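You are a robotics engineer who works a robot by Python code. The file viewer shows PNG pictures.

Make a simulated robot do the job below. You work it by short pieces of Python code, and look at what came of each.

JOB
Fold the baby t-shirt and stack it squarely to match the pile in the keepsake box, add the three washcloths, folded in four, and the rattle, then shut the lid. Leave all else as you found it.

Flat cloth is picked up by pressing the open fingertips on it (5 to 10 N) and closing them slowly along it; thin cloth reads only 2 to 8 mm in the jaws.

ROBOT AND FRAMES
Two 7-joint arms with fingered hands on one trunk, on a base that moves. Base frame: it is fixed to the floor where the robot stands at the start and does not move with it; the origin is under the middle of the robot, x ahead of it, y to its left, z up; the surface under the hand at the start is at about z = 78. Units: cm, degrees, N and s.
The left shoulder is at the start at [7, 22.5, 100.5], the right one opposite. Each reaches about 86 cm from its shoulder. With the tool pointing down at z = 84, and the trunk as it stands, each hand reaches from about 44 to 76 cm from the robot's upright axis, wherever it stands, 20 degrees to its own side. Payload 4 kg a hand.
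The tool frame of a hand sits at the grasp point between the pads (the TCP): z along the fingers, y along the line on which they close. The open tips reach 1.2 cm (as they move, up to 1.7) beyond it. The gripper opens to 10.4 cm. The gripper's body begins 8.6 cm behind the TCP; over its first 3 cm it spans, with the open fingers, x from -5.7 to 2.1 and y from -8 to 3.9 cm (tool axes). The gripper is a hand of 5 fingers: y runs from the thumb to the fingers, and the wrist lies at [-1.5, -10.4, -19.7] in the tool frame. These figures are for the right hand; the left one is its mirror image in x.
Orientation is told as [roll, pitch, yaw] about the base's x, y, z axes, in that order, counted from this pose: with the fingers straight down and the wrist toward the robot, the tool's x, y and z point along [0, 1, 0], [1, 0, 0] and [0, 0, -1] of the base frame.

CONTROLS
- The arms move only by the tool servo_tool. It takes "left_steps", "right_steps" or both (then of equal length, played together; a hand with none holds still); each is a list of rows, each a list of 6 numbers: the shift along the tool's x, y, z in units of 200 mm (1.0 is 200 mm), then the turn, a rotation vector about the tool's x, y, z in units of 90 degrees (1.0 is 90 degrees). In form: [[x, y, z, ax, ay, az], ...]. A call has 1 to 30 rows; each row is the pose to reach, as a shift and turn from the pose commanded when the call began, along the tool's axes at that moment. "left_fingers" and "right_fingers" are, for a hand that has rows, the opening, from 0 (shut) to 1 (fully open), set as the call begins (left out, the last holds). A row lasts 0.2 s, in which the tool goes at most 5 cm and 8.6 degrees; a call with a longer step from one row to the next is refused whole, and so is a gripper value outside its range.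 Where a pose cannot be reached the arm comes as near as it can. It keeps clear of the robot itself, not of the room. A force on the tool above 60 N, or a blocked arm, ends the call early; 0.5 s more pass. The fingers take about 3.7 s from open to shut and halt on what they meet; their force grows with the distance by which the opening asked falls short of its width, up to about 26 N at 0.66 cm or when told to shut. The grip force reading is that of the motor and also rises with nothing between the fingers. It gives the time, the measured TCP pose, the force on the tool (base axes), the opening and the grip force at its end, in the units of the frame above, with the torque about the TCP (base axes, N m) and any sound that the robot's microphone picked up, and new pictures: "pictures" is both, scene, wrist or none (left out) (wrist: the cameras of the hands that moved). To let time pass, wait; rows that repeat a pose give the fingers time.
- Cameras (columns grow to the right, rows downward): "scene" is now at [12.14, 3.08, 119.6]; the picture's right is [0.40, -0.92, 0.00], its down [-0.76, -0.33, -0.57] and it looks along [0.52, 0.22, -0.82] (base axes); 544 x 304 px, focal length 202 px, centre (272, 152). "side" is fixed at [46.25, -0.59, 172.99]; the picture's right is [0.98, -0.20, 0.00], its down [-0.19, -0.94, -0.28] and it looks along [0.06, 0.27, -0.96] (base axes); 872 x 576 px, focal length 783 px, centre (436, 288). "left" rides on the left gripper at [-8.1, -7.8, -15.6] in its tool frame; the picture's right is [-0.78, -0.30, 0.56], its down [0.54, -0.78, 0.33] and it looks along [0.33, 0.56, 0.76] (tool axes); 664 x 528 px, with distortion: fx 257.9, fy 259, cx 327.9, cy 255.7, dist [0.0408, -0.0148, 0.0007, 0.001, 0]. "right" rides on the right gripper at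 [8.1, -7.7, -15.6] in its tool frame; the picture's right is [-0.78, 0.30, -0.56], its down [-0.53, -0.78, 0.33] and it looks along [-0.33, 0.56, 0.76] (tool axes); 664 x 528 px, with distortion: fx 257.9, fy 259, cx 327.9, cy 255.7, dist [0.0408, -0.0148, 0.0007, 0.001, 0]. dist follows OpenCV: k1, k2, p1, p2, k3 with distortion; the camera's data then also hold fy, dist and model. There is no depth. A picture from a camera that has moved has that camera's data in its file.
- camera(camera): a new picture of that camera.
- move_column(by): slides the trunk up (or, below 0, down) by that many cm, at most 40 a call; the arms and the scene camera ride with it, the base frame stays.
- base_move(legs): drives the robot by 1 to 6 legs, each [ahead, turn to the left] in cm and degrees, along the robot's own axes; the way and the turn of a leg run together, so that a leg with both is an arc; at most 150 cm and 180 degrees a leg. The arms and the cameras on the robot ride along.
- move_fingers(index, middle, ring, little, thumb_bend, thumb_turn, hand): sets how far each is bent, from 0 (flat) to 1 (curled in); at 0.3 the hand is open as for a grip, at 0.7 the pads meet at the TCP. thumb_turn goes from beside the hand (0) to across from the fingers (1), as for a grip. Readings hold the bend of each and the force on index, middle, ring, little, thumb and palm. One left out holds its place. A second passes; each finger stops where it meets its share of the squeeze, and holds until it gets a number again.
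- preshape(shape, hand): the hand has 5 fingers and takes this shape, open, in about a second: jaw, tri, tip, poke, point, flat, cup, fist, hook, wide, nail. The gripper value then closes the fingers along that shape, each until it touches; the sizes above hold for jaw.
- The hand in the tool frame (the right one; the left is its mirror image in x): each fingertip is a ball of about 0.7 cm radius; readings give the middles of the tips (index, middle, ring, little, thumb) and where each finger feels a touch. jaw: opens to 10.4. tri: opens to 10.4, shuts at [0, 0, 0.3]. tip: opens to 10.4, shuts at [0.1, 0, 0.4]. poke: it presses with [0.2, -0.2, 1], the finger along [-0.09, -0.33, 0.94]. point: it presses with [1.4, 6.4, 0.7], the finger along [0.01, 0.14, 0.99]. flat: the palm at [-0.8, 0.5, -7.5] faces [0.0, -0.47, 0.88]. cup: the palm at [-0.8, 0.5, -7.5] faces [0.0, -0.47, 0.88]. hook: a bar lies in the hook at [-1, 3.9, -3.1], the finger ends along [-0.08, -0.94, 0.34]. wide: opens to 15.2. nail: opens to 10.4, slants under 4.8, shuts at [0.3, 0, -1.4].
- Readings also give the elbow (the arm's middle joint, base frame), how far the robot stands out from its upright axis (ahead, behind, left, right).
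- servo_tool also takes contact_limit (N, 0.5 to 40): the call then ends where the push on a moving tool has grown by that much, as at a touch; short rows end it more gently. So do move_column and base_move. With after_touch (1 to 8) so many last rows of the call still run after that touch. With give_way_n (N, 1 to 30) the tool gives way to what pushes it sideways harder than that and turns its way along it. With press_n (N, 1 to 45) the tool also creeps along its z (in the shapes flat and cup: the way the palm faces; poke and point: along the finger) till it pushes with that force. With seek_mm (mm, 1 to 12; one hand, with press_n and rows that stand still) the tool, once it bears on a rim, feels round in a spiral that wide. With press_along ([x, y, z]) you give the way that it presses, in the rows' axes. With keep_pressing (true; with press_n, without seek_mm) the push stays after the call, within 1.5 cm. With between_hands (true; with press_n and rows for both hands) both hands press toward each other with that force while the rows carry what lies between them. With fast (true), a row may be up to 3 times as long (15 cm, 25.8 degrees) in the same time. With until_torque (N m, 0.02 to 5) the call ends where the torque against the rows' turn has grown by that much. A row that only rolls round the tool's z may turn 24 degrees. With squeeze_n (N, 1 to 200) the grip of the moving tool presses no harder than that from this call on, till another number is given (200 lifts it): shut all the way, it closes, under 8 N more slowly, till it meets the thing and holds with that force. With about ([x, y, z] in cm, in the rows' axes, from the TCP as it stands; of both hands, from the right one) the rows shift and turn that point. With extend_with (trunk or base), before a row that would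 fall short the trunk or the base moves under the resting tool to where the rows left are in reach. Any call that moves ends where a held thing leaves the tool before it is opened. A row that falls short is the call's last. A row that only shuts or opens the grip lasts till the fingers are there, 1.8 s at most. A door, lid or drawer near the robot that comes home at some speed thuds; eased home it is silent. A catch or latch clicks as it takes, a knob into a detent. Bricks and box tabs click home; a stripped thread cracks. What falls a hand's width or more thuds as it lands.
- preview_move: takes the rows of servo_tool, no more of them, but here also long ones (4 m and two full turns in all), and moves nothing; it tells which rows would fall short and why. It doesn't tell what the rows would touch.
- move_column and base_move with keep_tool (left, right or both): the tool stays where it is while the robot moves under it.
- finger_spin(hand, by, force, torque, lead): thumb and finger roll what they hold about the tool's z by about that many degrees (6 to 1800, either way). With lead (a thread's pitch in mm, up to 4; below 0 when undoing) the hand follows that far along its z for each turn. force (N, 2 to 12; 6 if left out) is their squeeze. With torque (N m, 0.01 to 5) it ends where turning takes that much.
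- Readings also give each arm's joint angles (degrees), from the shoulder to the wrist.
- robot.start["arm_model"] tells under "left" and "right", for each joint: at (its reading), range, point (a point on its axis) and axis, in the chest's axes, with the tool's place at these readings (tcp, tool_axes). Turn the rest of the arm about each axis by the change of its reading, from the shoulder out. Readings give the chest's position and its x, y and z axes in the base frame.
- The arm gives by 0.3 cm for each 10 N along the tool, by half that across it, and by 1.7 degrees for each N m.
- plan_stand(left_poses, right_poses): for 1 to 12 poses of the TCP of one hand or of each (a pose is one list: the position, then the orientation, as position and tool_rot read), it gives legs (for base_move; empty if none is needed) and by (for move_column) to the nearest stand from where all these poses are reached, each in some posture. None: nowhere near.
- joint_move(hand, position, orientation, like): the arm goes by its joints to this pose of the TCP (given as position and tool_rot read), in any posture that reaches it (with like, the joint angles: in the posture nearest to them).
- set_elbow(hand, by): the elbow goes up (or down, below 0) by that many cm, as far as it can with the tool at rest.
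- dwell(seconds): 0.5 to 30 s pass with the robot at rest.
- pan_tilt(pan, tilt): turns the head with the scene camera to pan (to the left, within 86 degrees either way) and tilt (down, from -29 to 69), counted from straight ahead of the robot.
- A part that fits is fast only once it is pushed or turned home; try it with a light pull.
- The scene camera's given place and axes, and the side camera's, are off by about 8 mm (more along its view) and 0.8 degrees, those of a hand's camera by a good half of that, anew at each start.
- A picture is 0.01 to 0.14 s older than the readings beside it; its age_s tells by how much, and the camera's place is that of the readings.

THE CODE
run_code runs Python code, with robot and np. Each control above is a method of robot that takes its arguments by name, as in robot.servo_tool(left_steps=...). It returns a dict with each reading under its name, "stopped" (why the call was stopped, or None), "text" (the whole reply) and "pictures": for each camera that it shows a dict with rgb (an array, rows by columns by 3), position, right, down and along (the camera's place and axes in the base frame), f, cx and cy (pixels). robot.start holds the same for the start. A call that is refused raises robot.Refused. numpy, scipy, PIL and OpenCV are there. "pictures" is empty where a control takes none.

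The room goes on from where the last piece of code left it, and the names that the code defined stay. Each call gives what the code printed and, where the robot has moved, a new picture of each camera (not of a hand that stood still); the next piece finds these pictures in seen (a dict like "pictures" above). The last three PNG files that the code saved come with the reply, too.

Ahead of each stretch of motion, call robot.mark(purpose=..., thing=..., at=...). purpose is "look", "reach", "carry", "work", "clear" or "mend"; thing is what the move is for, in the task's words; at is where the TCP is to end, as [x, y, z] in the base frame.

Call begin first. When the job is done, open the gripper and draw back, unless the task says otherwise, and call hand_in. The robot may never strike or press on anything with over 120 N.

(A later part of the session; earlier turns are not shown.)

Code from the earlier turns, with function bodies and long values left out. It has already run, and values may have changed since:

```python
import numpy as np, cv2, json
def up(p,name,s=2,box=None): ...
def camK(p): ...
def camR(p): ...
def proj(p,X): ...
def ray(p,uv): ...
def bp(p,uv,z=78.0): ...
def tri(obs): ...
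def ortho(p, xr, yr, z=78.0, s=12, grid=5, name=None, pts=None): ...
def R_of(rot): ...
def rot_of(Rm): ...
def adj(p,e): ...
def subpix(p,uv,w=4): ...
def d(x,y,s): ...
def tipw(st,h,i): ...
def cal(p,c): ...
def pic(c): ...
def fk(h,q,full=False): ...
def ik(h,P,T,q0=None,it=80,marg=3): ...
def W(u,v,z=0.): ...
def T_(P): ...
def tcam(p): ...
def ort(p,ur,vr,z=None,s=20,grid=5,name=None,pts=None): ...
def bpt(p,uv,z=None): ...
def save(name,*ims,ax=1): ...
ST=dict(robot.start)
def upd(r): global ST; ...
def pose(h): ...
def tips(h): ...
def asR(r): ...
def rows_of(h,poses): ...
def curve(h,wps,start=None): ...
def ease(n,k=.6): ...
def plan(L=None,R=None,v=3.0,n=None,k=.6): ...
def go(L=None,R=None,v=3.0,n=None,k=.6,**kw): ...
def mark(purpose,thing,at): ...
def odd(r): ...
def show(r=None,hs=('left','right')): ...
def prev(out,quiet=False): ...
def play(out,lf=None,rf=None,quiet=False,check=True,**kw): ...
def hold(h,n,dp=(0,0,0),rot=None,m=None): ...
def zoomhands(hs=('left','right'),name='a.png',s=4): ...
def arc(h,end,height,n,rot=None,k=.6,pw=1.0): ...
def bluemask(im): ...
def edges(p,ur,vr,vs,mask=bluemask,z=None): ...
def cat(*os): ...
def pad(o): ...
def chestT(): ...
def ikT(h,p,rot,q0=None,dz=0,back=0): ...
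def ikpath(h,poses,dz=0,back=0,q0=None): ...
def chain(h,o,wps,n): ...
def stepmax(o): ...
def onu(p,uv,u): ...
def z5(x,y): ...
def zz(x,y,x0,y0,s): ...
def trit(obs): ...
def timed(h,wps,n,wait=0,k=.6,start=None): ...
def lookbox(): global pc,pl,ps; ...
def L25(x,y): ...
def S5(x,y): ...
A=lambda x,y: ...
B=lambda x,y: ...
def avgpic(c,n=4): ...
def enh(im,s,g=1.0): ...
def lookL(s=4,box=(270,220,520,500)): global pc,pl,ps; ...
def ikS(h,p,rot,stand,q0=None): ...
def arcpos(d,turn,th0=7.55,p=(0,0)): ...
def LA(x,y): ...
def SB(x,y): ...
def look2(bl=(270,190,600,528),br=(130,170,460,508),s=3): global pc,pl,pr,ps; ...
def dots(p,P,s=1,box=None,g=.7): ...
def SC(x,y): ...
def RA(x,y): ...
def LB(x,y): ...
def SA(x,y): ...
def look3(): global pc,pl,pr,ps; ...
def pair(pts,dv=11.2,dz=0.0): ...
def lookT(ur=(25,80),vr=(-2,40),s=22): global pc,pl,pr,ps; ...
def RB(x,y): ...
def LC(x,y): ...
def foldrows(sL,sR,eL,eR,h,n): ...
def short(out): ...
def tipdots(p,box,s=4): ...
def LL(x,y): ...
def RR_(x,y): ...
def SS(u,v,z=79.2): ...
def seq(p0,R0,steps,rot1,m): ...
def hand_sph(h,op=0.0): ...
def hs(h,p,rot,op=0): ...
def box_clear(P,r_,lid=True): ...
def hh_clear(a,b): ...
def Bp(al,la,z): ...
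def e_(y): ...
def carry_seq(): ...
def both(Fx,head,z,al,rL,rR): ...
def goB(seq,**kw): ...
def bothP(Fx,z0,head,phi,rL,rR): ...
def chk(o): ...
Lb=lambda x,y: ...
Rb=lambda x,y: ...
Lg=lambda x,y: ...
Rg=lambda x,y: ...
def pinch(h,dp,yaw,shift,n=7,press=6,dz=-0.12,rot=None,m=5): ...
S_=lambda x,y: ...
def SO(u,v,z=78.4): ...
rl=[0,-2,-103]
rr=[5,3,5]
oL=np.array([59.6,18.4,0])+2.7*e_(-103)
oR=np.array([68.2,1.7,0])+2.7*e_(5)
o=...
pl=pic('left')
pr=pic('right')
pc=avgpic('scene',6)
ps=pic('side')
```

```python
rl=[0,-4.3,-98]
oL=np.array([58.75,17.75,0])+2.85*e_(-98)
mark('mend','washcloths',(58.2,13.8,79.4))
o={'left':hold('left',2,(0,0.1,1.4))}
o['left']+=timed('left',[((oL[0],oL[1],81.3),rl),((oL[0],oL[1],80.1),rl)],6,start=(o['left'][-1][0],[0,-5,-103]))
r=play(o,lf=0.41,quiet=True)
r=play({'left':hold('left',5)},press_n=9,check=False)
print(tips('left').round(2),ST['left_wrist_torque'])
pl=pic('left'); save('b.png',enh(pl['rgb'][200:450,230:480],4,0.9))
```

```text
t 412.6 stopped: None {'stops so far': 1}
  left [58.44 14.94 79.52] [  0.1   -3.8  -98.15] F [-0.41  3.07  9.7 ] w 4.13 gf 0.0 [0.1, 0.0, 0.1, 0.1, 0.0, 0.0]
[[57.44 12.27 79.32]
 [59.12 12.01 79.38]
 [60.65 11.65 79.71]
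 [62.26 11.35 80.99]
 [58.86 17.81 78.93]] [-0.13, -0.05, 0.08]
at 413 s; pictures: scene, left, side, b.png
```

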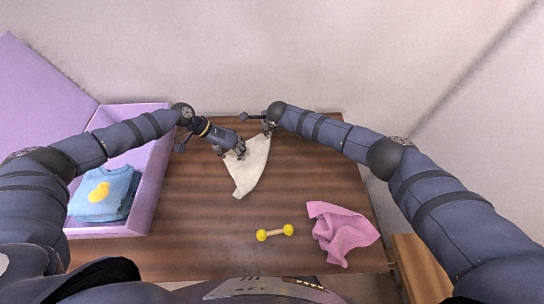

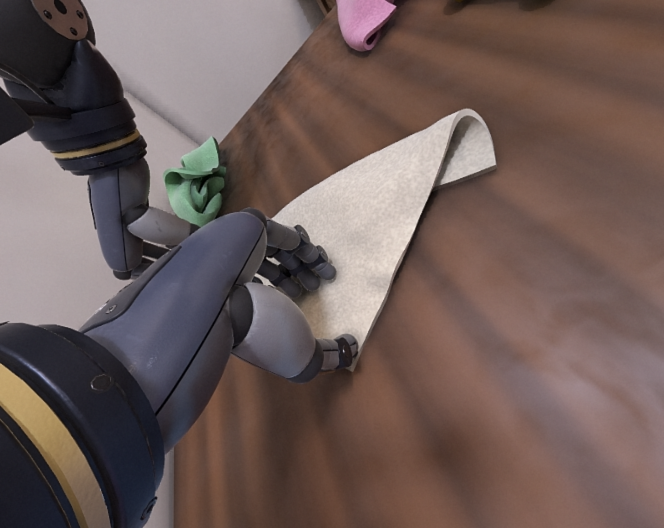

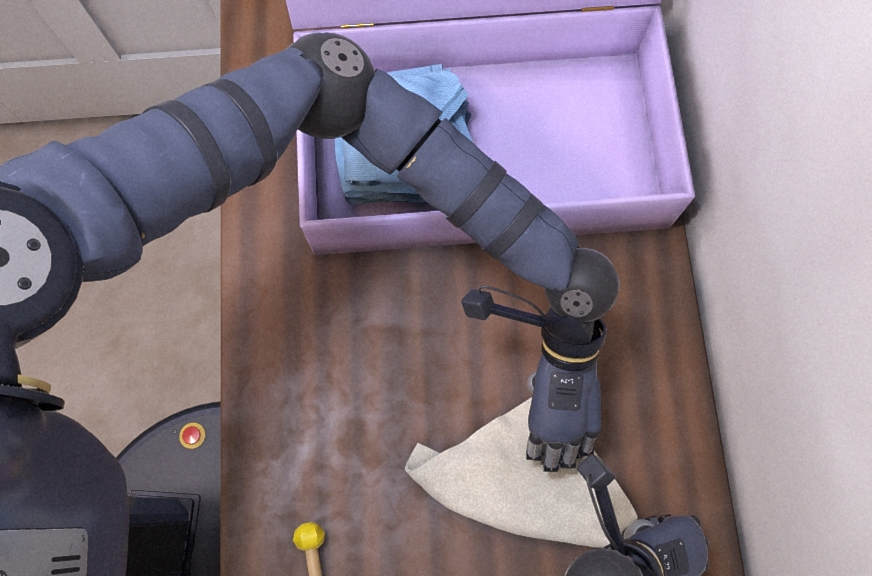

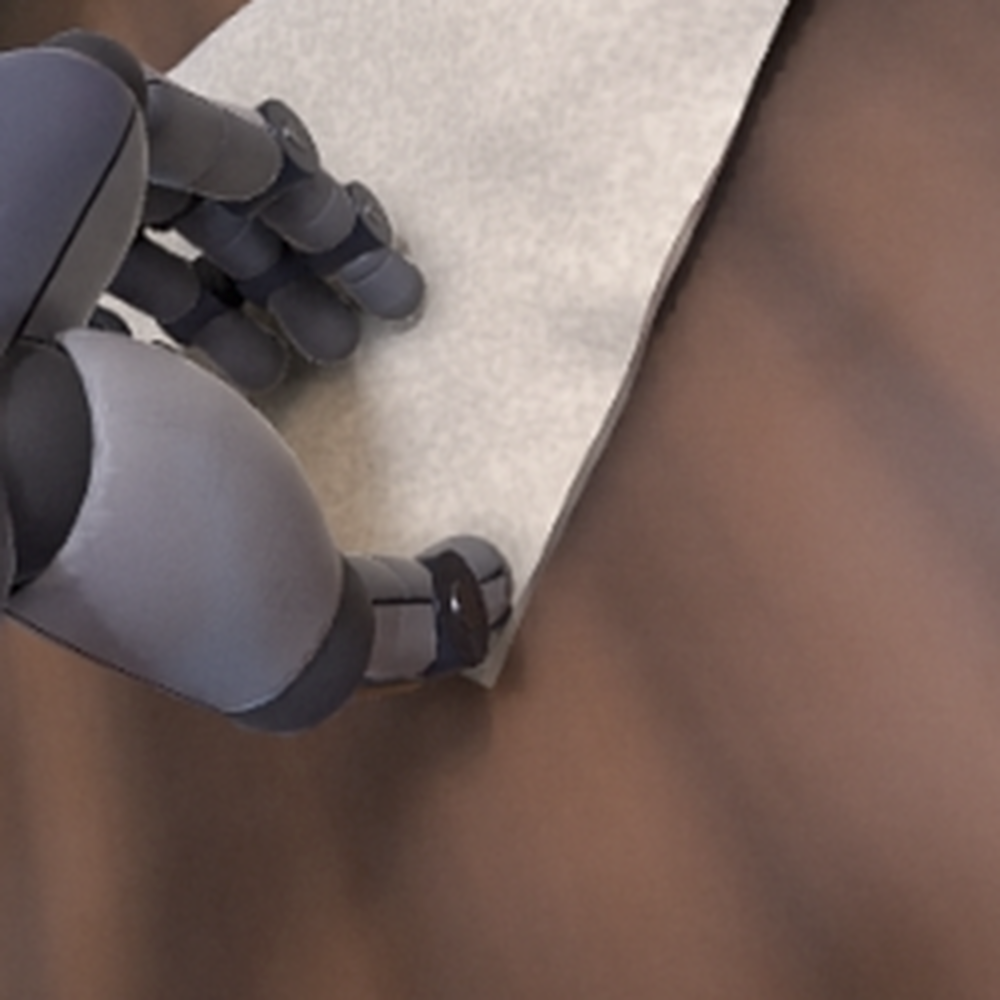

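```python
r=play({'left':hold('left',11,(*(1.7*e_(-98))[:2],-0.1),rot=[0,-8,-98],m=8)},lf=0,check=False)
print(tips('left').round(2))
pl=pic('left'); save('b.png',enh(pl['rgb'][200:450,230:480],4,0.9))
```

```text
t 415.2 stopped: None {'stops so far': 1}
  left [58.23 13.19 79.54] [  0.1   -8.2  -98.15] F [-0.1   2.31 12.3 ] w 0.0 gf 25.5 [0.0, 0.0, 0.0, 0.0, 0.0, 0.1]
[[57.53 12.83 79.09]
 [59.45 12.58 79.27]
 [60.9  12.71 79.5 ]
 [62.53 12.54 80.73]
 [58.39 14.37 79.02]]
at 415 s; pictures: scene, left, side, b.png
```

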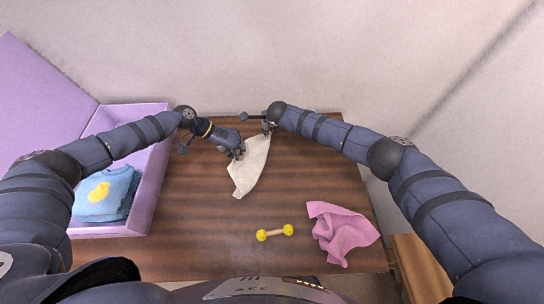

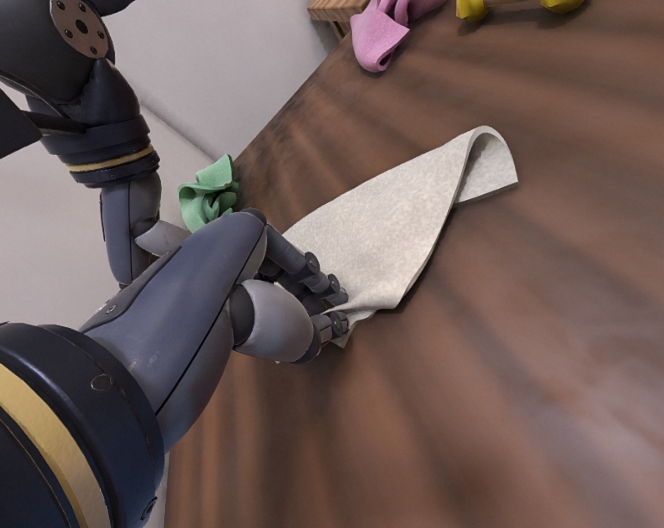

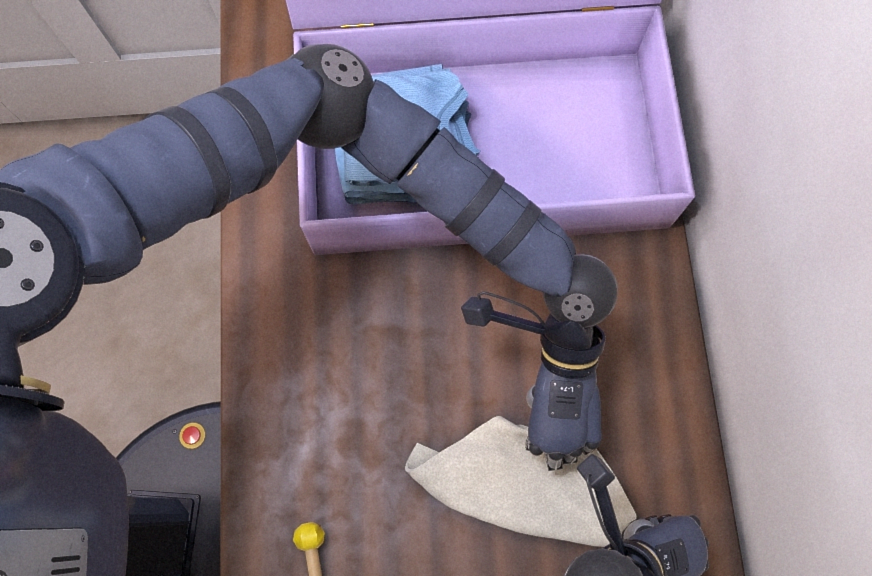

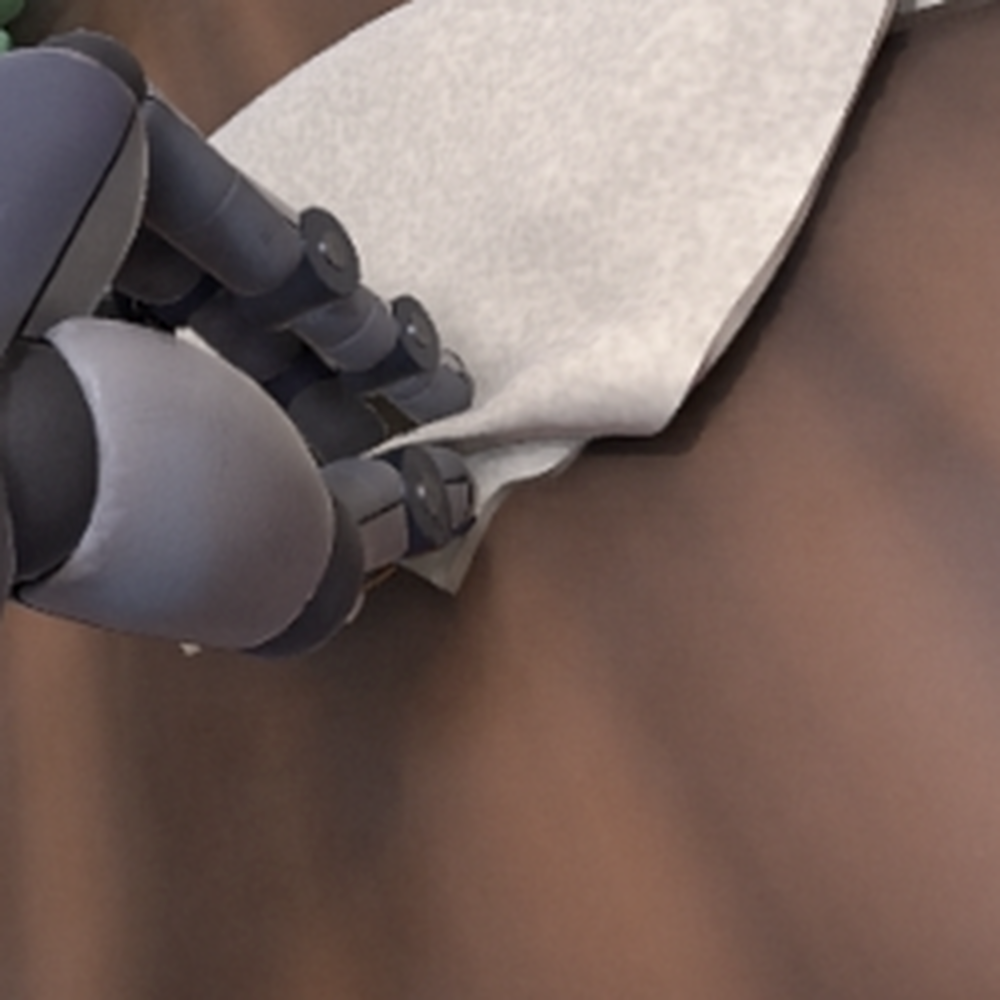

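```python
mark('work','washcloths',(62,20,105))
o=plan(L=[((58.5,14,85),[0,-10,-95]),((60,17.5,95),[0,-18,-85]),((62,20,105),[0,-25,-75])],R=[((68.3,2,85),[4,0,3]),((65,2,95),[2,-10,-3]),((62,1.8,105.5),[0,-20,-5])],v=2.6)
chk(o)
r=play(o)
lookT((40,80),(-10,30),26)
save('a.png',enh(pl['rgb'],2,0.9)); save('b.png',enh(pr['rgb'],2,0.8)); up(pc,'c.png',7,(170,60,340,220))
```

```text
hh 5.5 box [np.float64(12.0), np.float64(6.3)]
t 418.0 stopped: None {'stops so far': 1}
  left [ 61.97  19.73 104.39] [ -0.4  -25.2  -75.35] F [-1.72 -6.79 -0.5 ] w 0.0 gf 26.1 [0.0, 0.0, 0.0, 0.0, 0.0, 0.0]
  right [ 61.94   2.1  105.07] [  0.2  -20.2   -4.95] F [ 2.5  7.8 -1.6] w 0.0 gf 25.8 [0.0, 0.1, 0.1, 0.0, 0.0, 0.0]
at 419 s; pictures: scene, right, left, side, a.png, b.png, c.png
```

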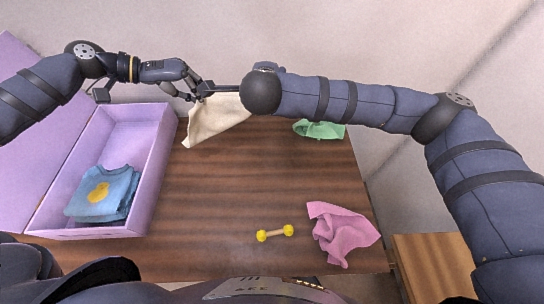

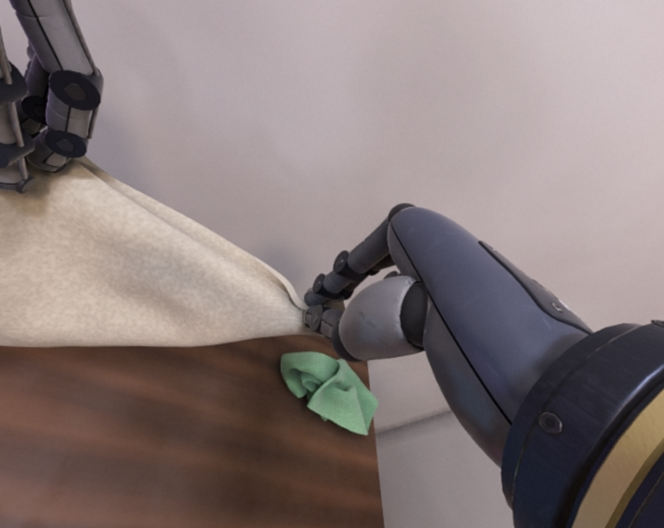

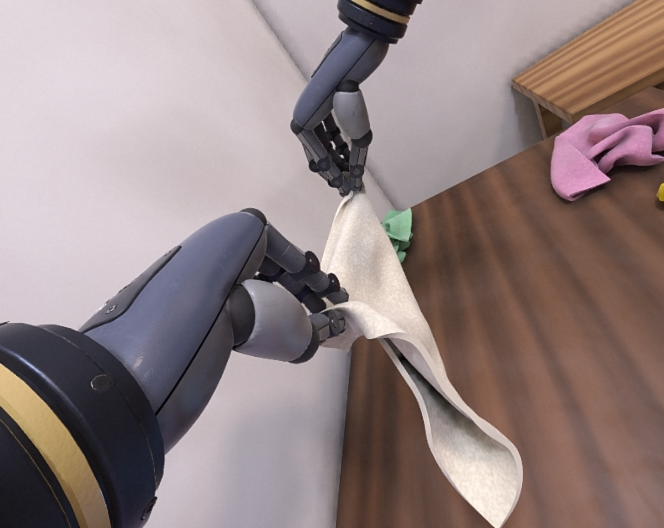

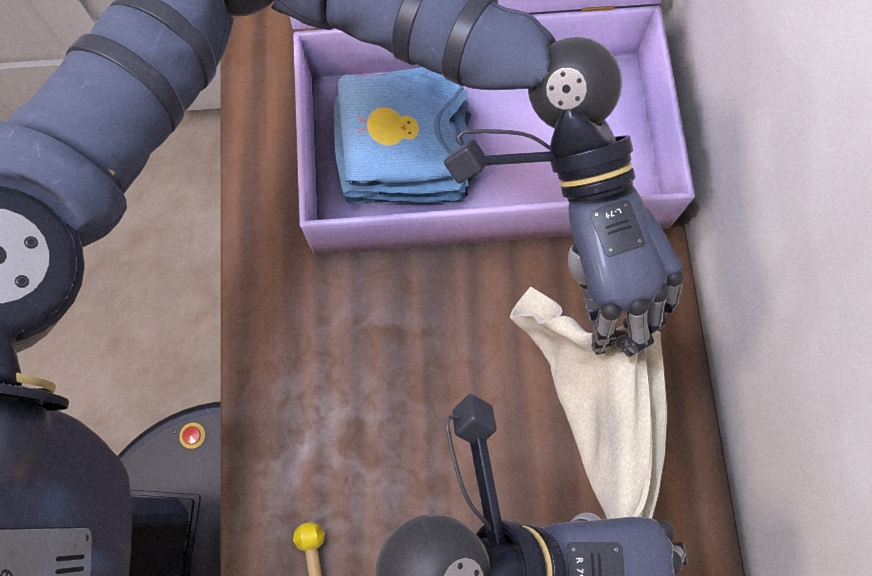

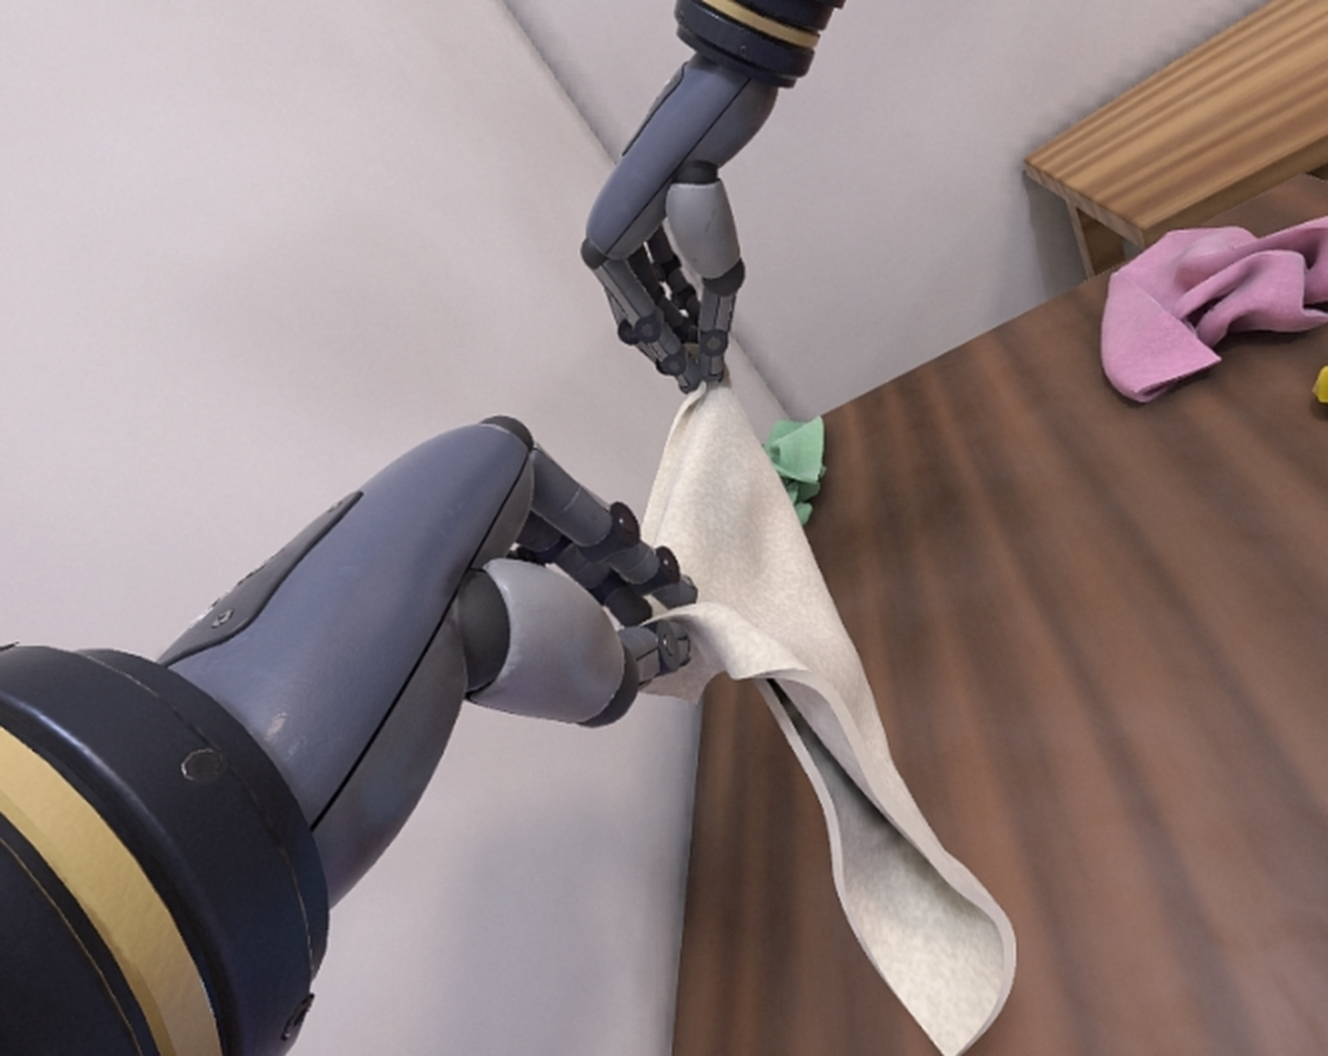

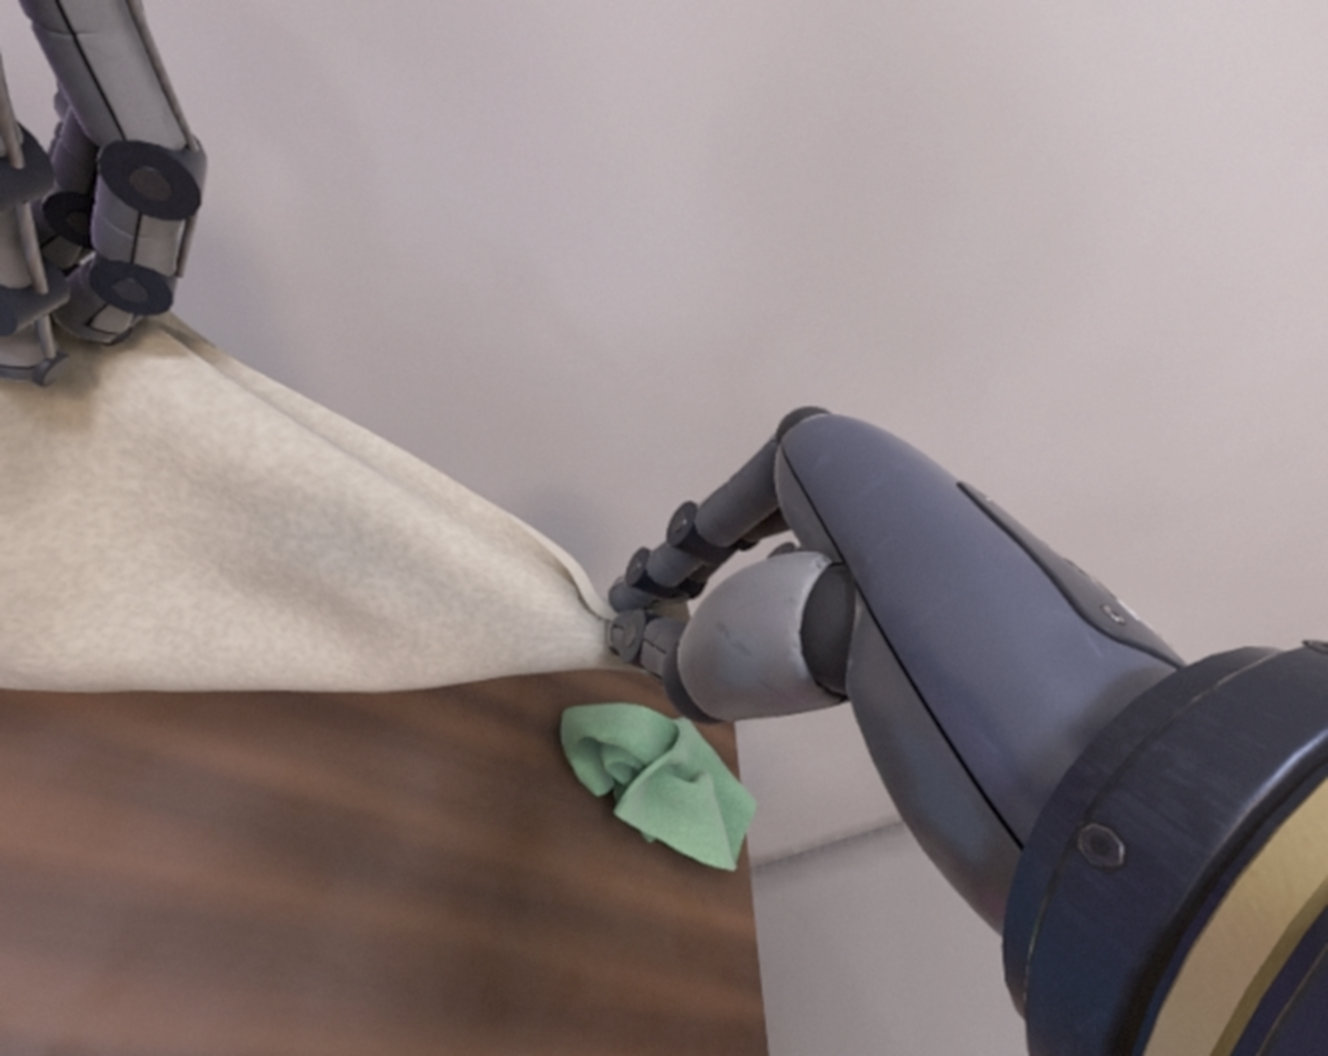

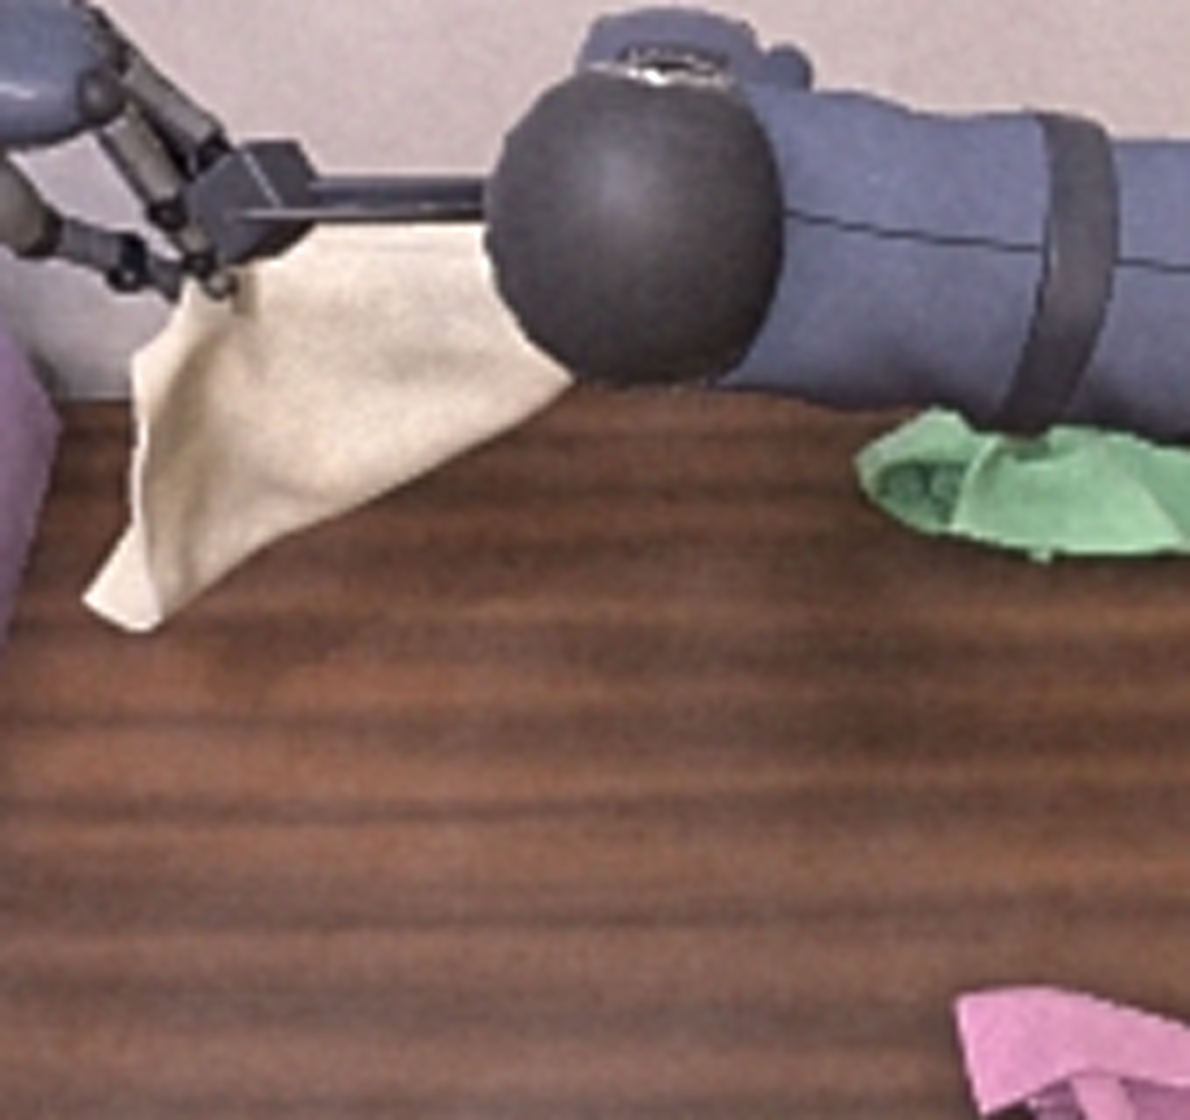

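```python
mark('mend','washcloths',(62,21.7,104.5))
r=play({'left':hold('left',8,(0,1.8,0),m=7)},lf=0,squeeze_n=5)
print(tips('left').round(2)); show(None)
lookT((40,80),(-10,30),26)
save('a.png',enh(pl['rgb'][150:528,230:600],3,0.9)); up(pc,'c.png',7,(170,60,340,220))
```

```text
t 421.1 stopped: None {'stops so far': 1}
  left [ 62.05  21.73 104.43] [ -0.2  -25.1  -74.95] F [ 0.32 -3.19 -0.3 ] w 0.0 gf 5.1 [0.1, 0.0, 0.1, 0.0, 0.0, 0.0]
[[ 61.47  20.79 104.16]
 [ 63.12  21.83 104.01]
 [ 64.75  22.57 104.37]
 [ 66.18  23.16 105.56]
 [ 62.16  22.48 103.78]]
  left [ 62.05  21.73 104.43] [ -0.2  -25.1  -74.95] F [ 0.32 -3.19 -0.3 ] w 0.0 gf 5.1 [0.1, 0.0, 0.1, 0.0, 0.0, 0.0]
  right [ 61.95   1.95 105.04] [  0.   -20.1   -4.95] F [ 1.4   3.92 -1.  ] w 0.0 gf 25.9 [0.1, 0.0, 0.0, 0.0, 0.1, 0.0]
at 422 s; pictures: scene, left, side, a.png, c.png
```

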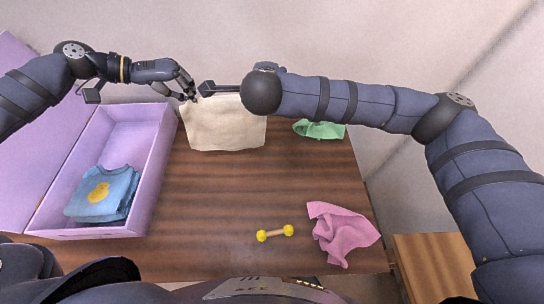

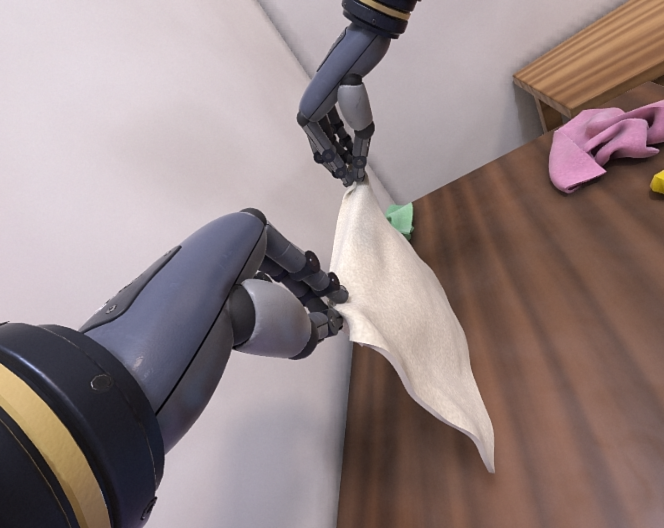

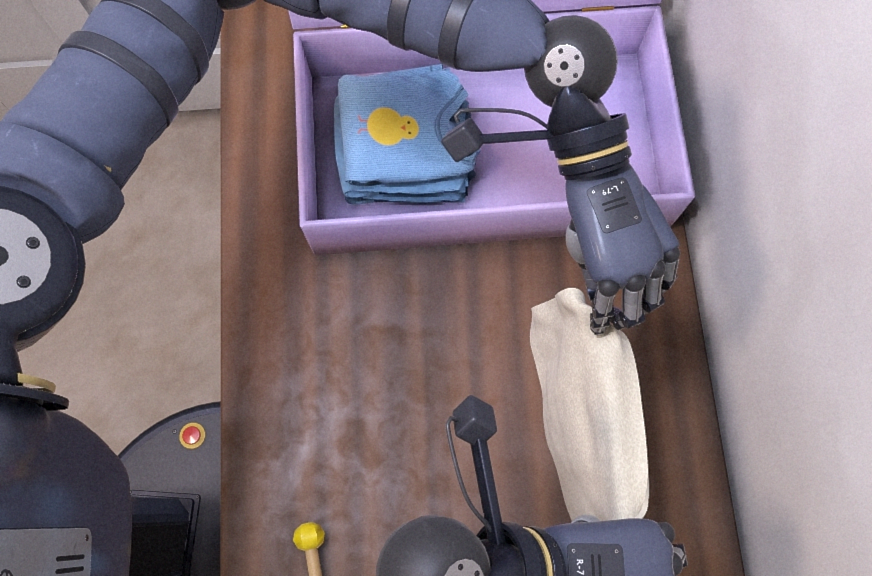

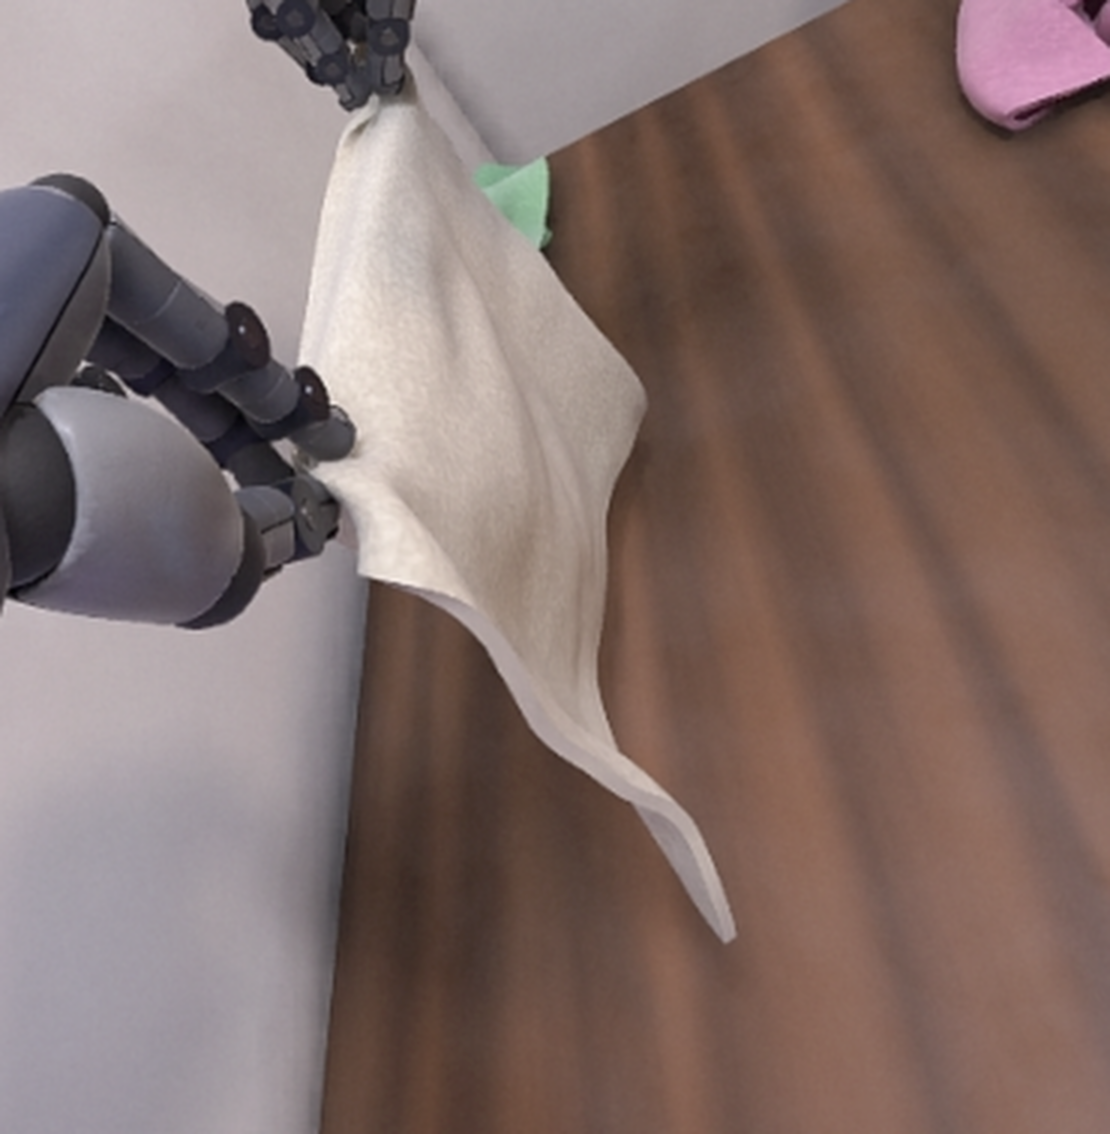

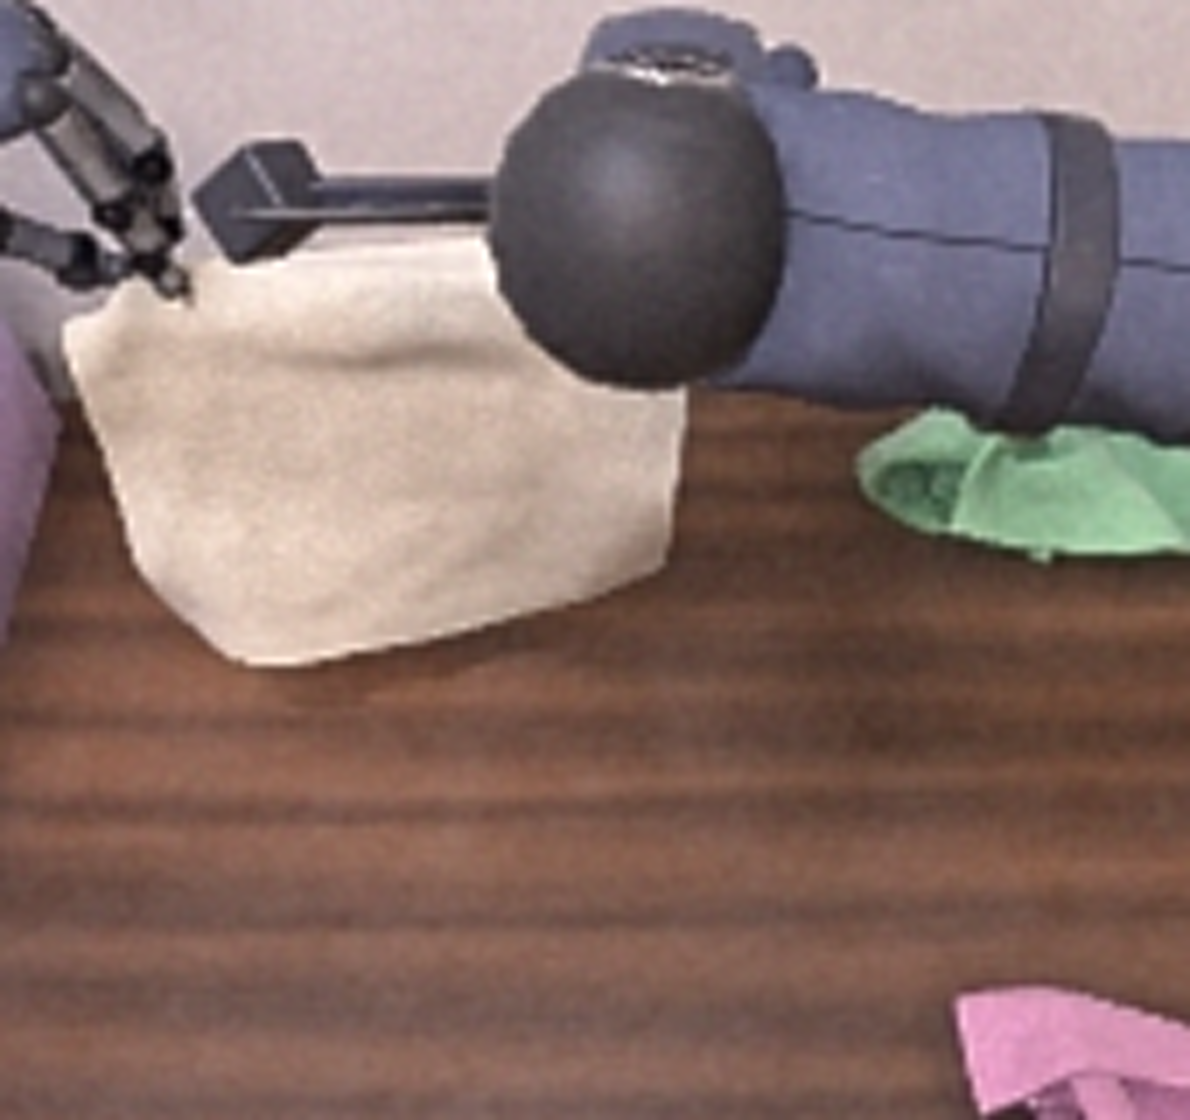

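```python
import inspect,time
lookT((15,85),(-5,70),10)
save('b.png',enh(pc['rgb'],2))
save('c.png',pl['rgb'],pr['rgb'])
print(pose('left'),pose('right'))
```

```text
(array([ 62.05,  21.73, 104.43]), array([[ 0.97,  0.24,  0.11],
       [ 0.26, -0.87, -0.41],
       [-0.  ,  0.42, -0.91]])) (array([ 61.95,   1.95, 105.04]), array([[ 0.09,  0.94,  0.34],
       [ 1.  , -0.08, -0.03],
       [ 0.  ,  0.34, -0.94]]))
at 426 s; pictures: a.png, b.png, c.png
```

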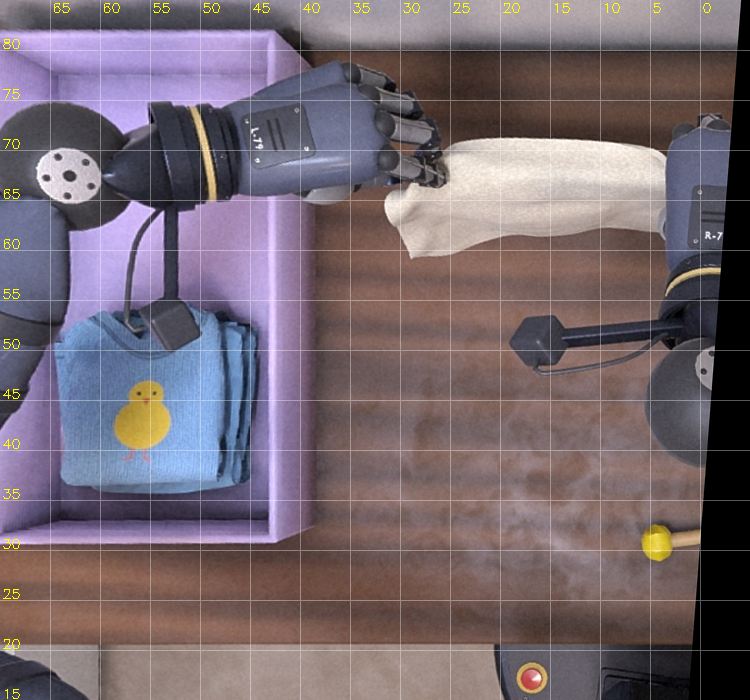

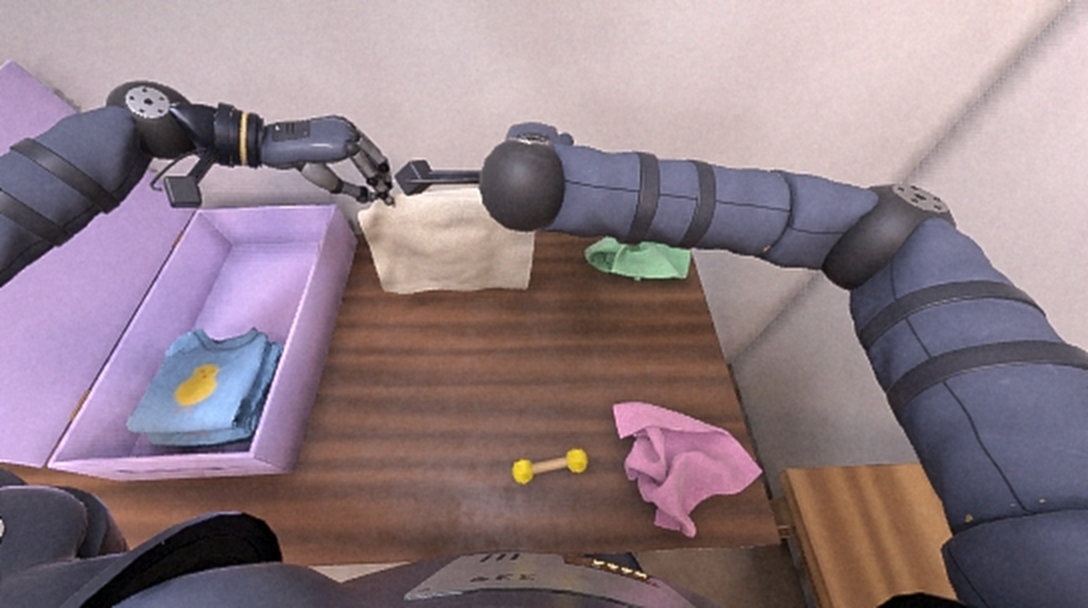

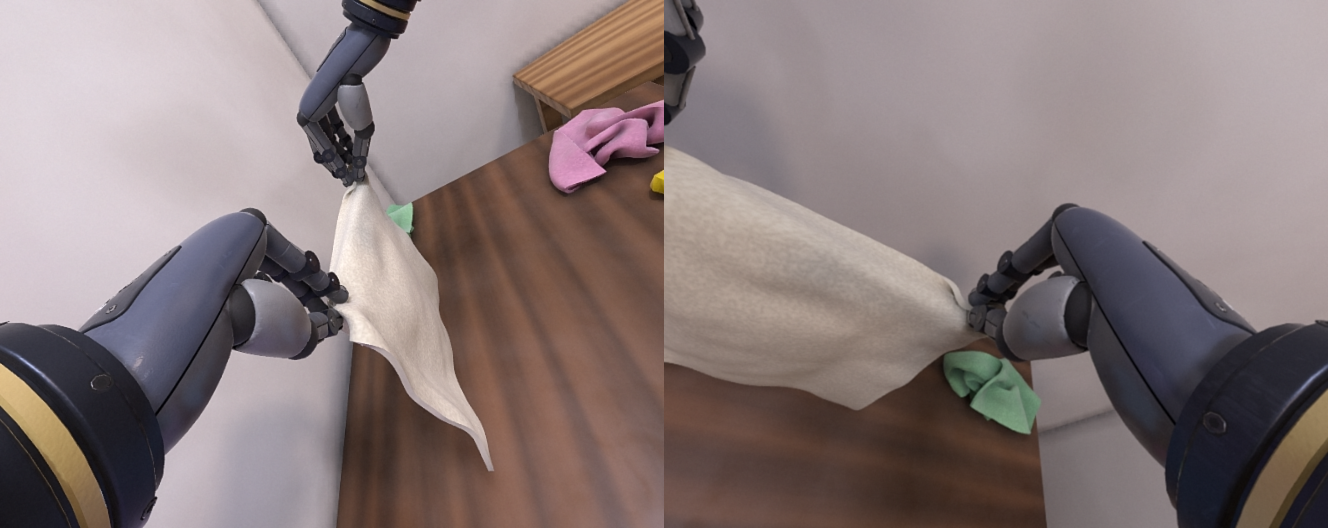

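```python
print('BL',trit([(pl,(491,470)),(pc,(386/2,293/2)),SO(59.3,29.0,78.2)]))
print('BR',trit([(pr,(858-664,409)),(pc,(529/2,289/2))]))
print('TL',trit([(pl,(351,342)),(pc,(359/2,212/2))]))
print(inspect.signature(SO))
up(pl,'a.png',3,(300,160,520,490))
up(pc,'b.png',6,(160,70,300,160))
up(pr,'c.png',3,(130,220,380,430))
print(tips('left'));print(tips('right'))
```

```text
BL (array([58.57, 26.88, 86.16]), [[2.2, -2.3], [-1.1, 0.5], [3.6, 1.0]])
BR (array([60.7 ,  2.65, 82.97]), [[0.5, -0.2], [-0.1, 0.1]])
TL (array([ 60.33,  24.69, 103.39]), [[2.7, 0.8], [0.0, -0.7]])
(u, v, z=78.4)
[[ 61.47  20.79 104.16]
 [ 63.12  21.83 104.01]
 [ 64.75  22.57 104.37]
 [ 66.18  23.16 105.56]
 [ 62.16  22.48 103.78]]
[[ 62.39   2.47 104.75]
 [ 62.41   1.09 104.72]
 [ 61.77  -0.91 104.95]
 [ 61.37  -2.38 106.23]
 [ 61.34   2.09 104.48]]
at 426 s; pictures: a.png, b.png, c.png
```

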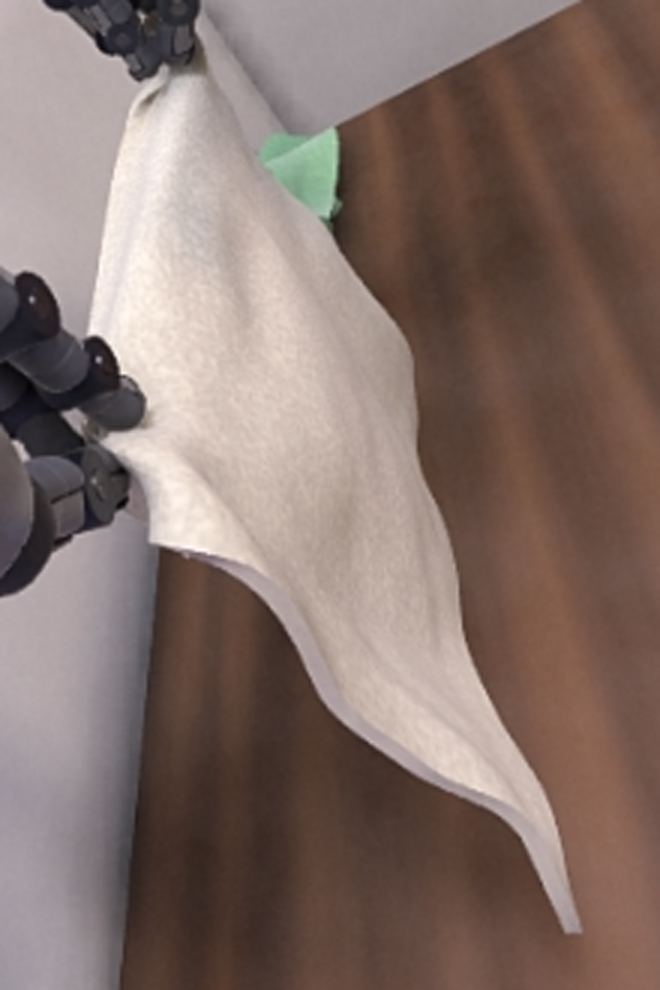

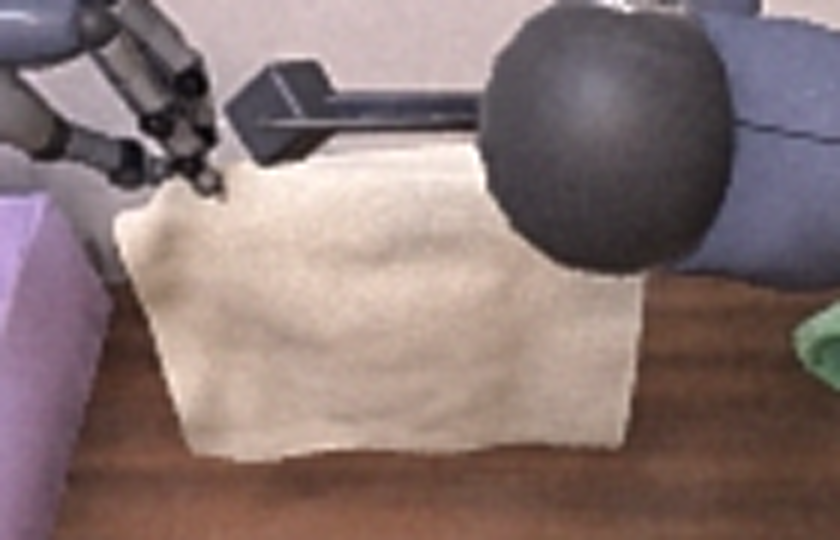

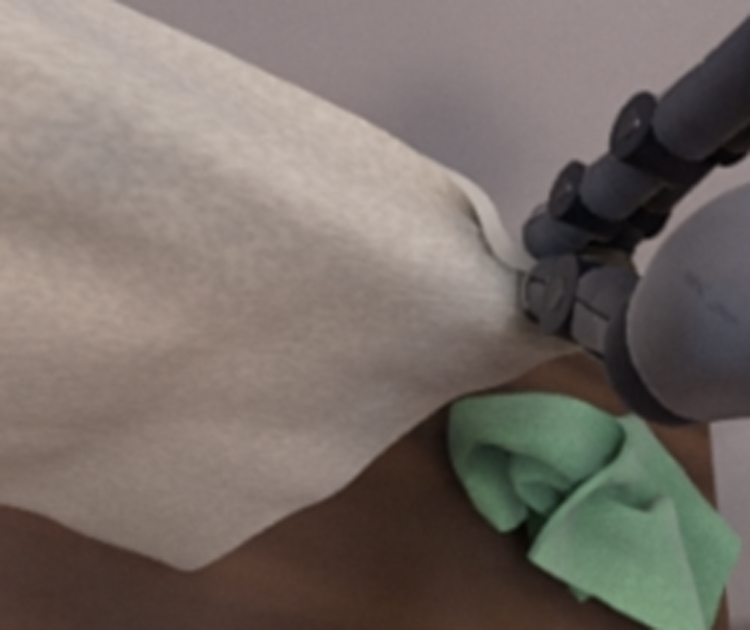

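```python
p=avgpic('side',3)
P=np.array([[62,21.7,104],[62,2,104.7],[58.57,26.88,86.16],[60.33,24.69,103.39]])
px=proj(tcam(p),P);print(px)
x0,y0=int(px[:,0].min())-60,int(px[:,1].min())-60
up(p,'a.png',4,(x0,y0,x0+200,y0+330))
print(x0,y0)
print(tcam(p)['position'])
```

```text
[[602.98 315.15]
 [636.69 543.48]
 [535.48 311.56]
 [579.32 286.76]]
475 226
[ 45.81   5.59 172.87]
at 429 s; pictures: a.png
```

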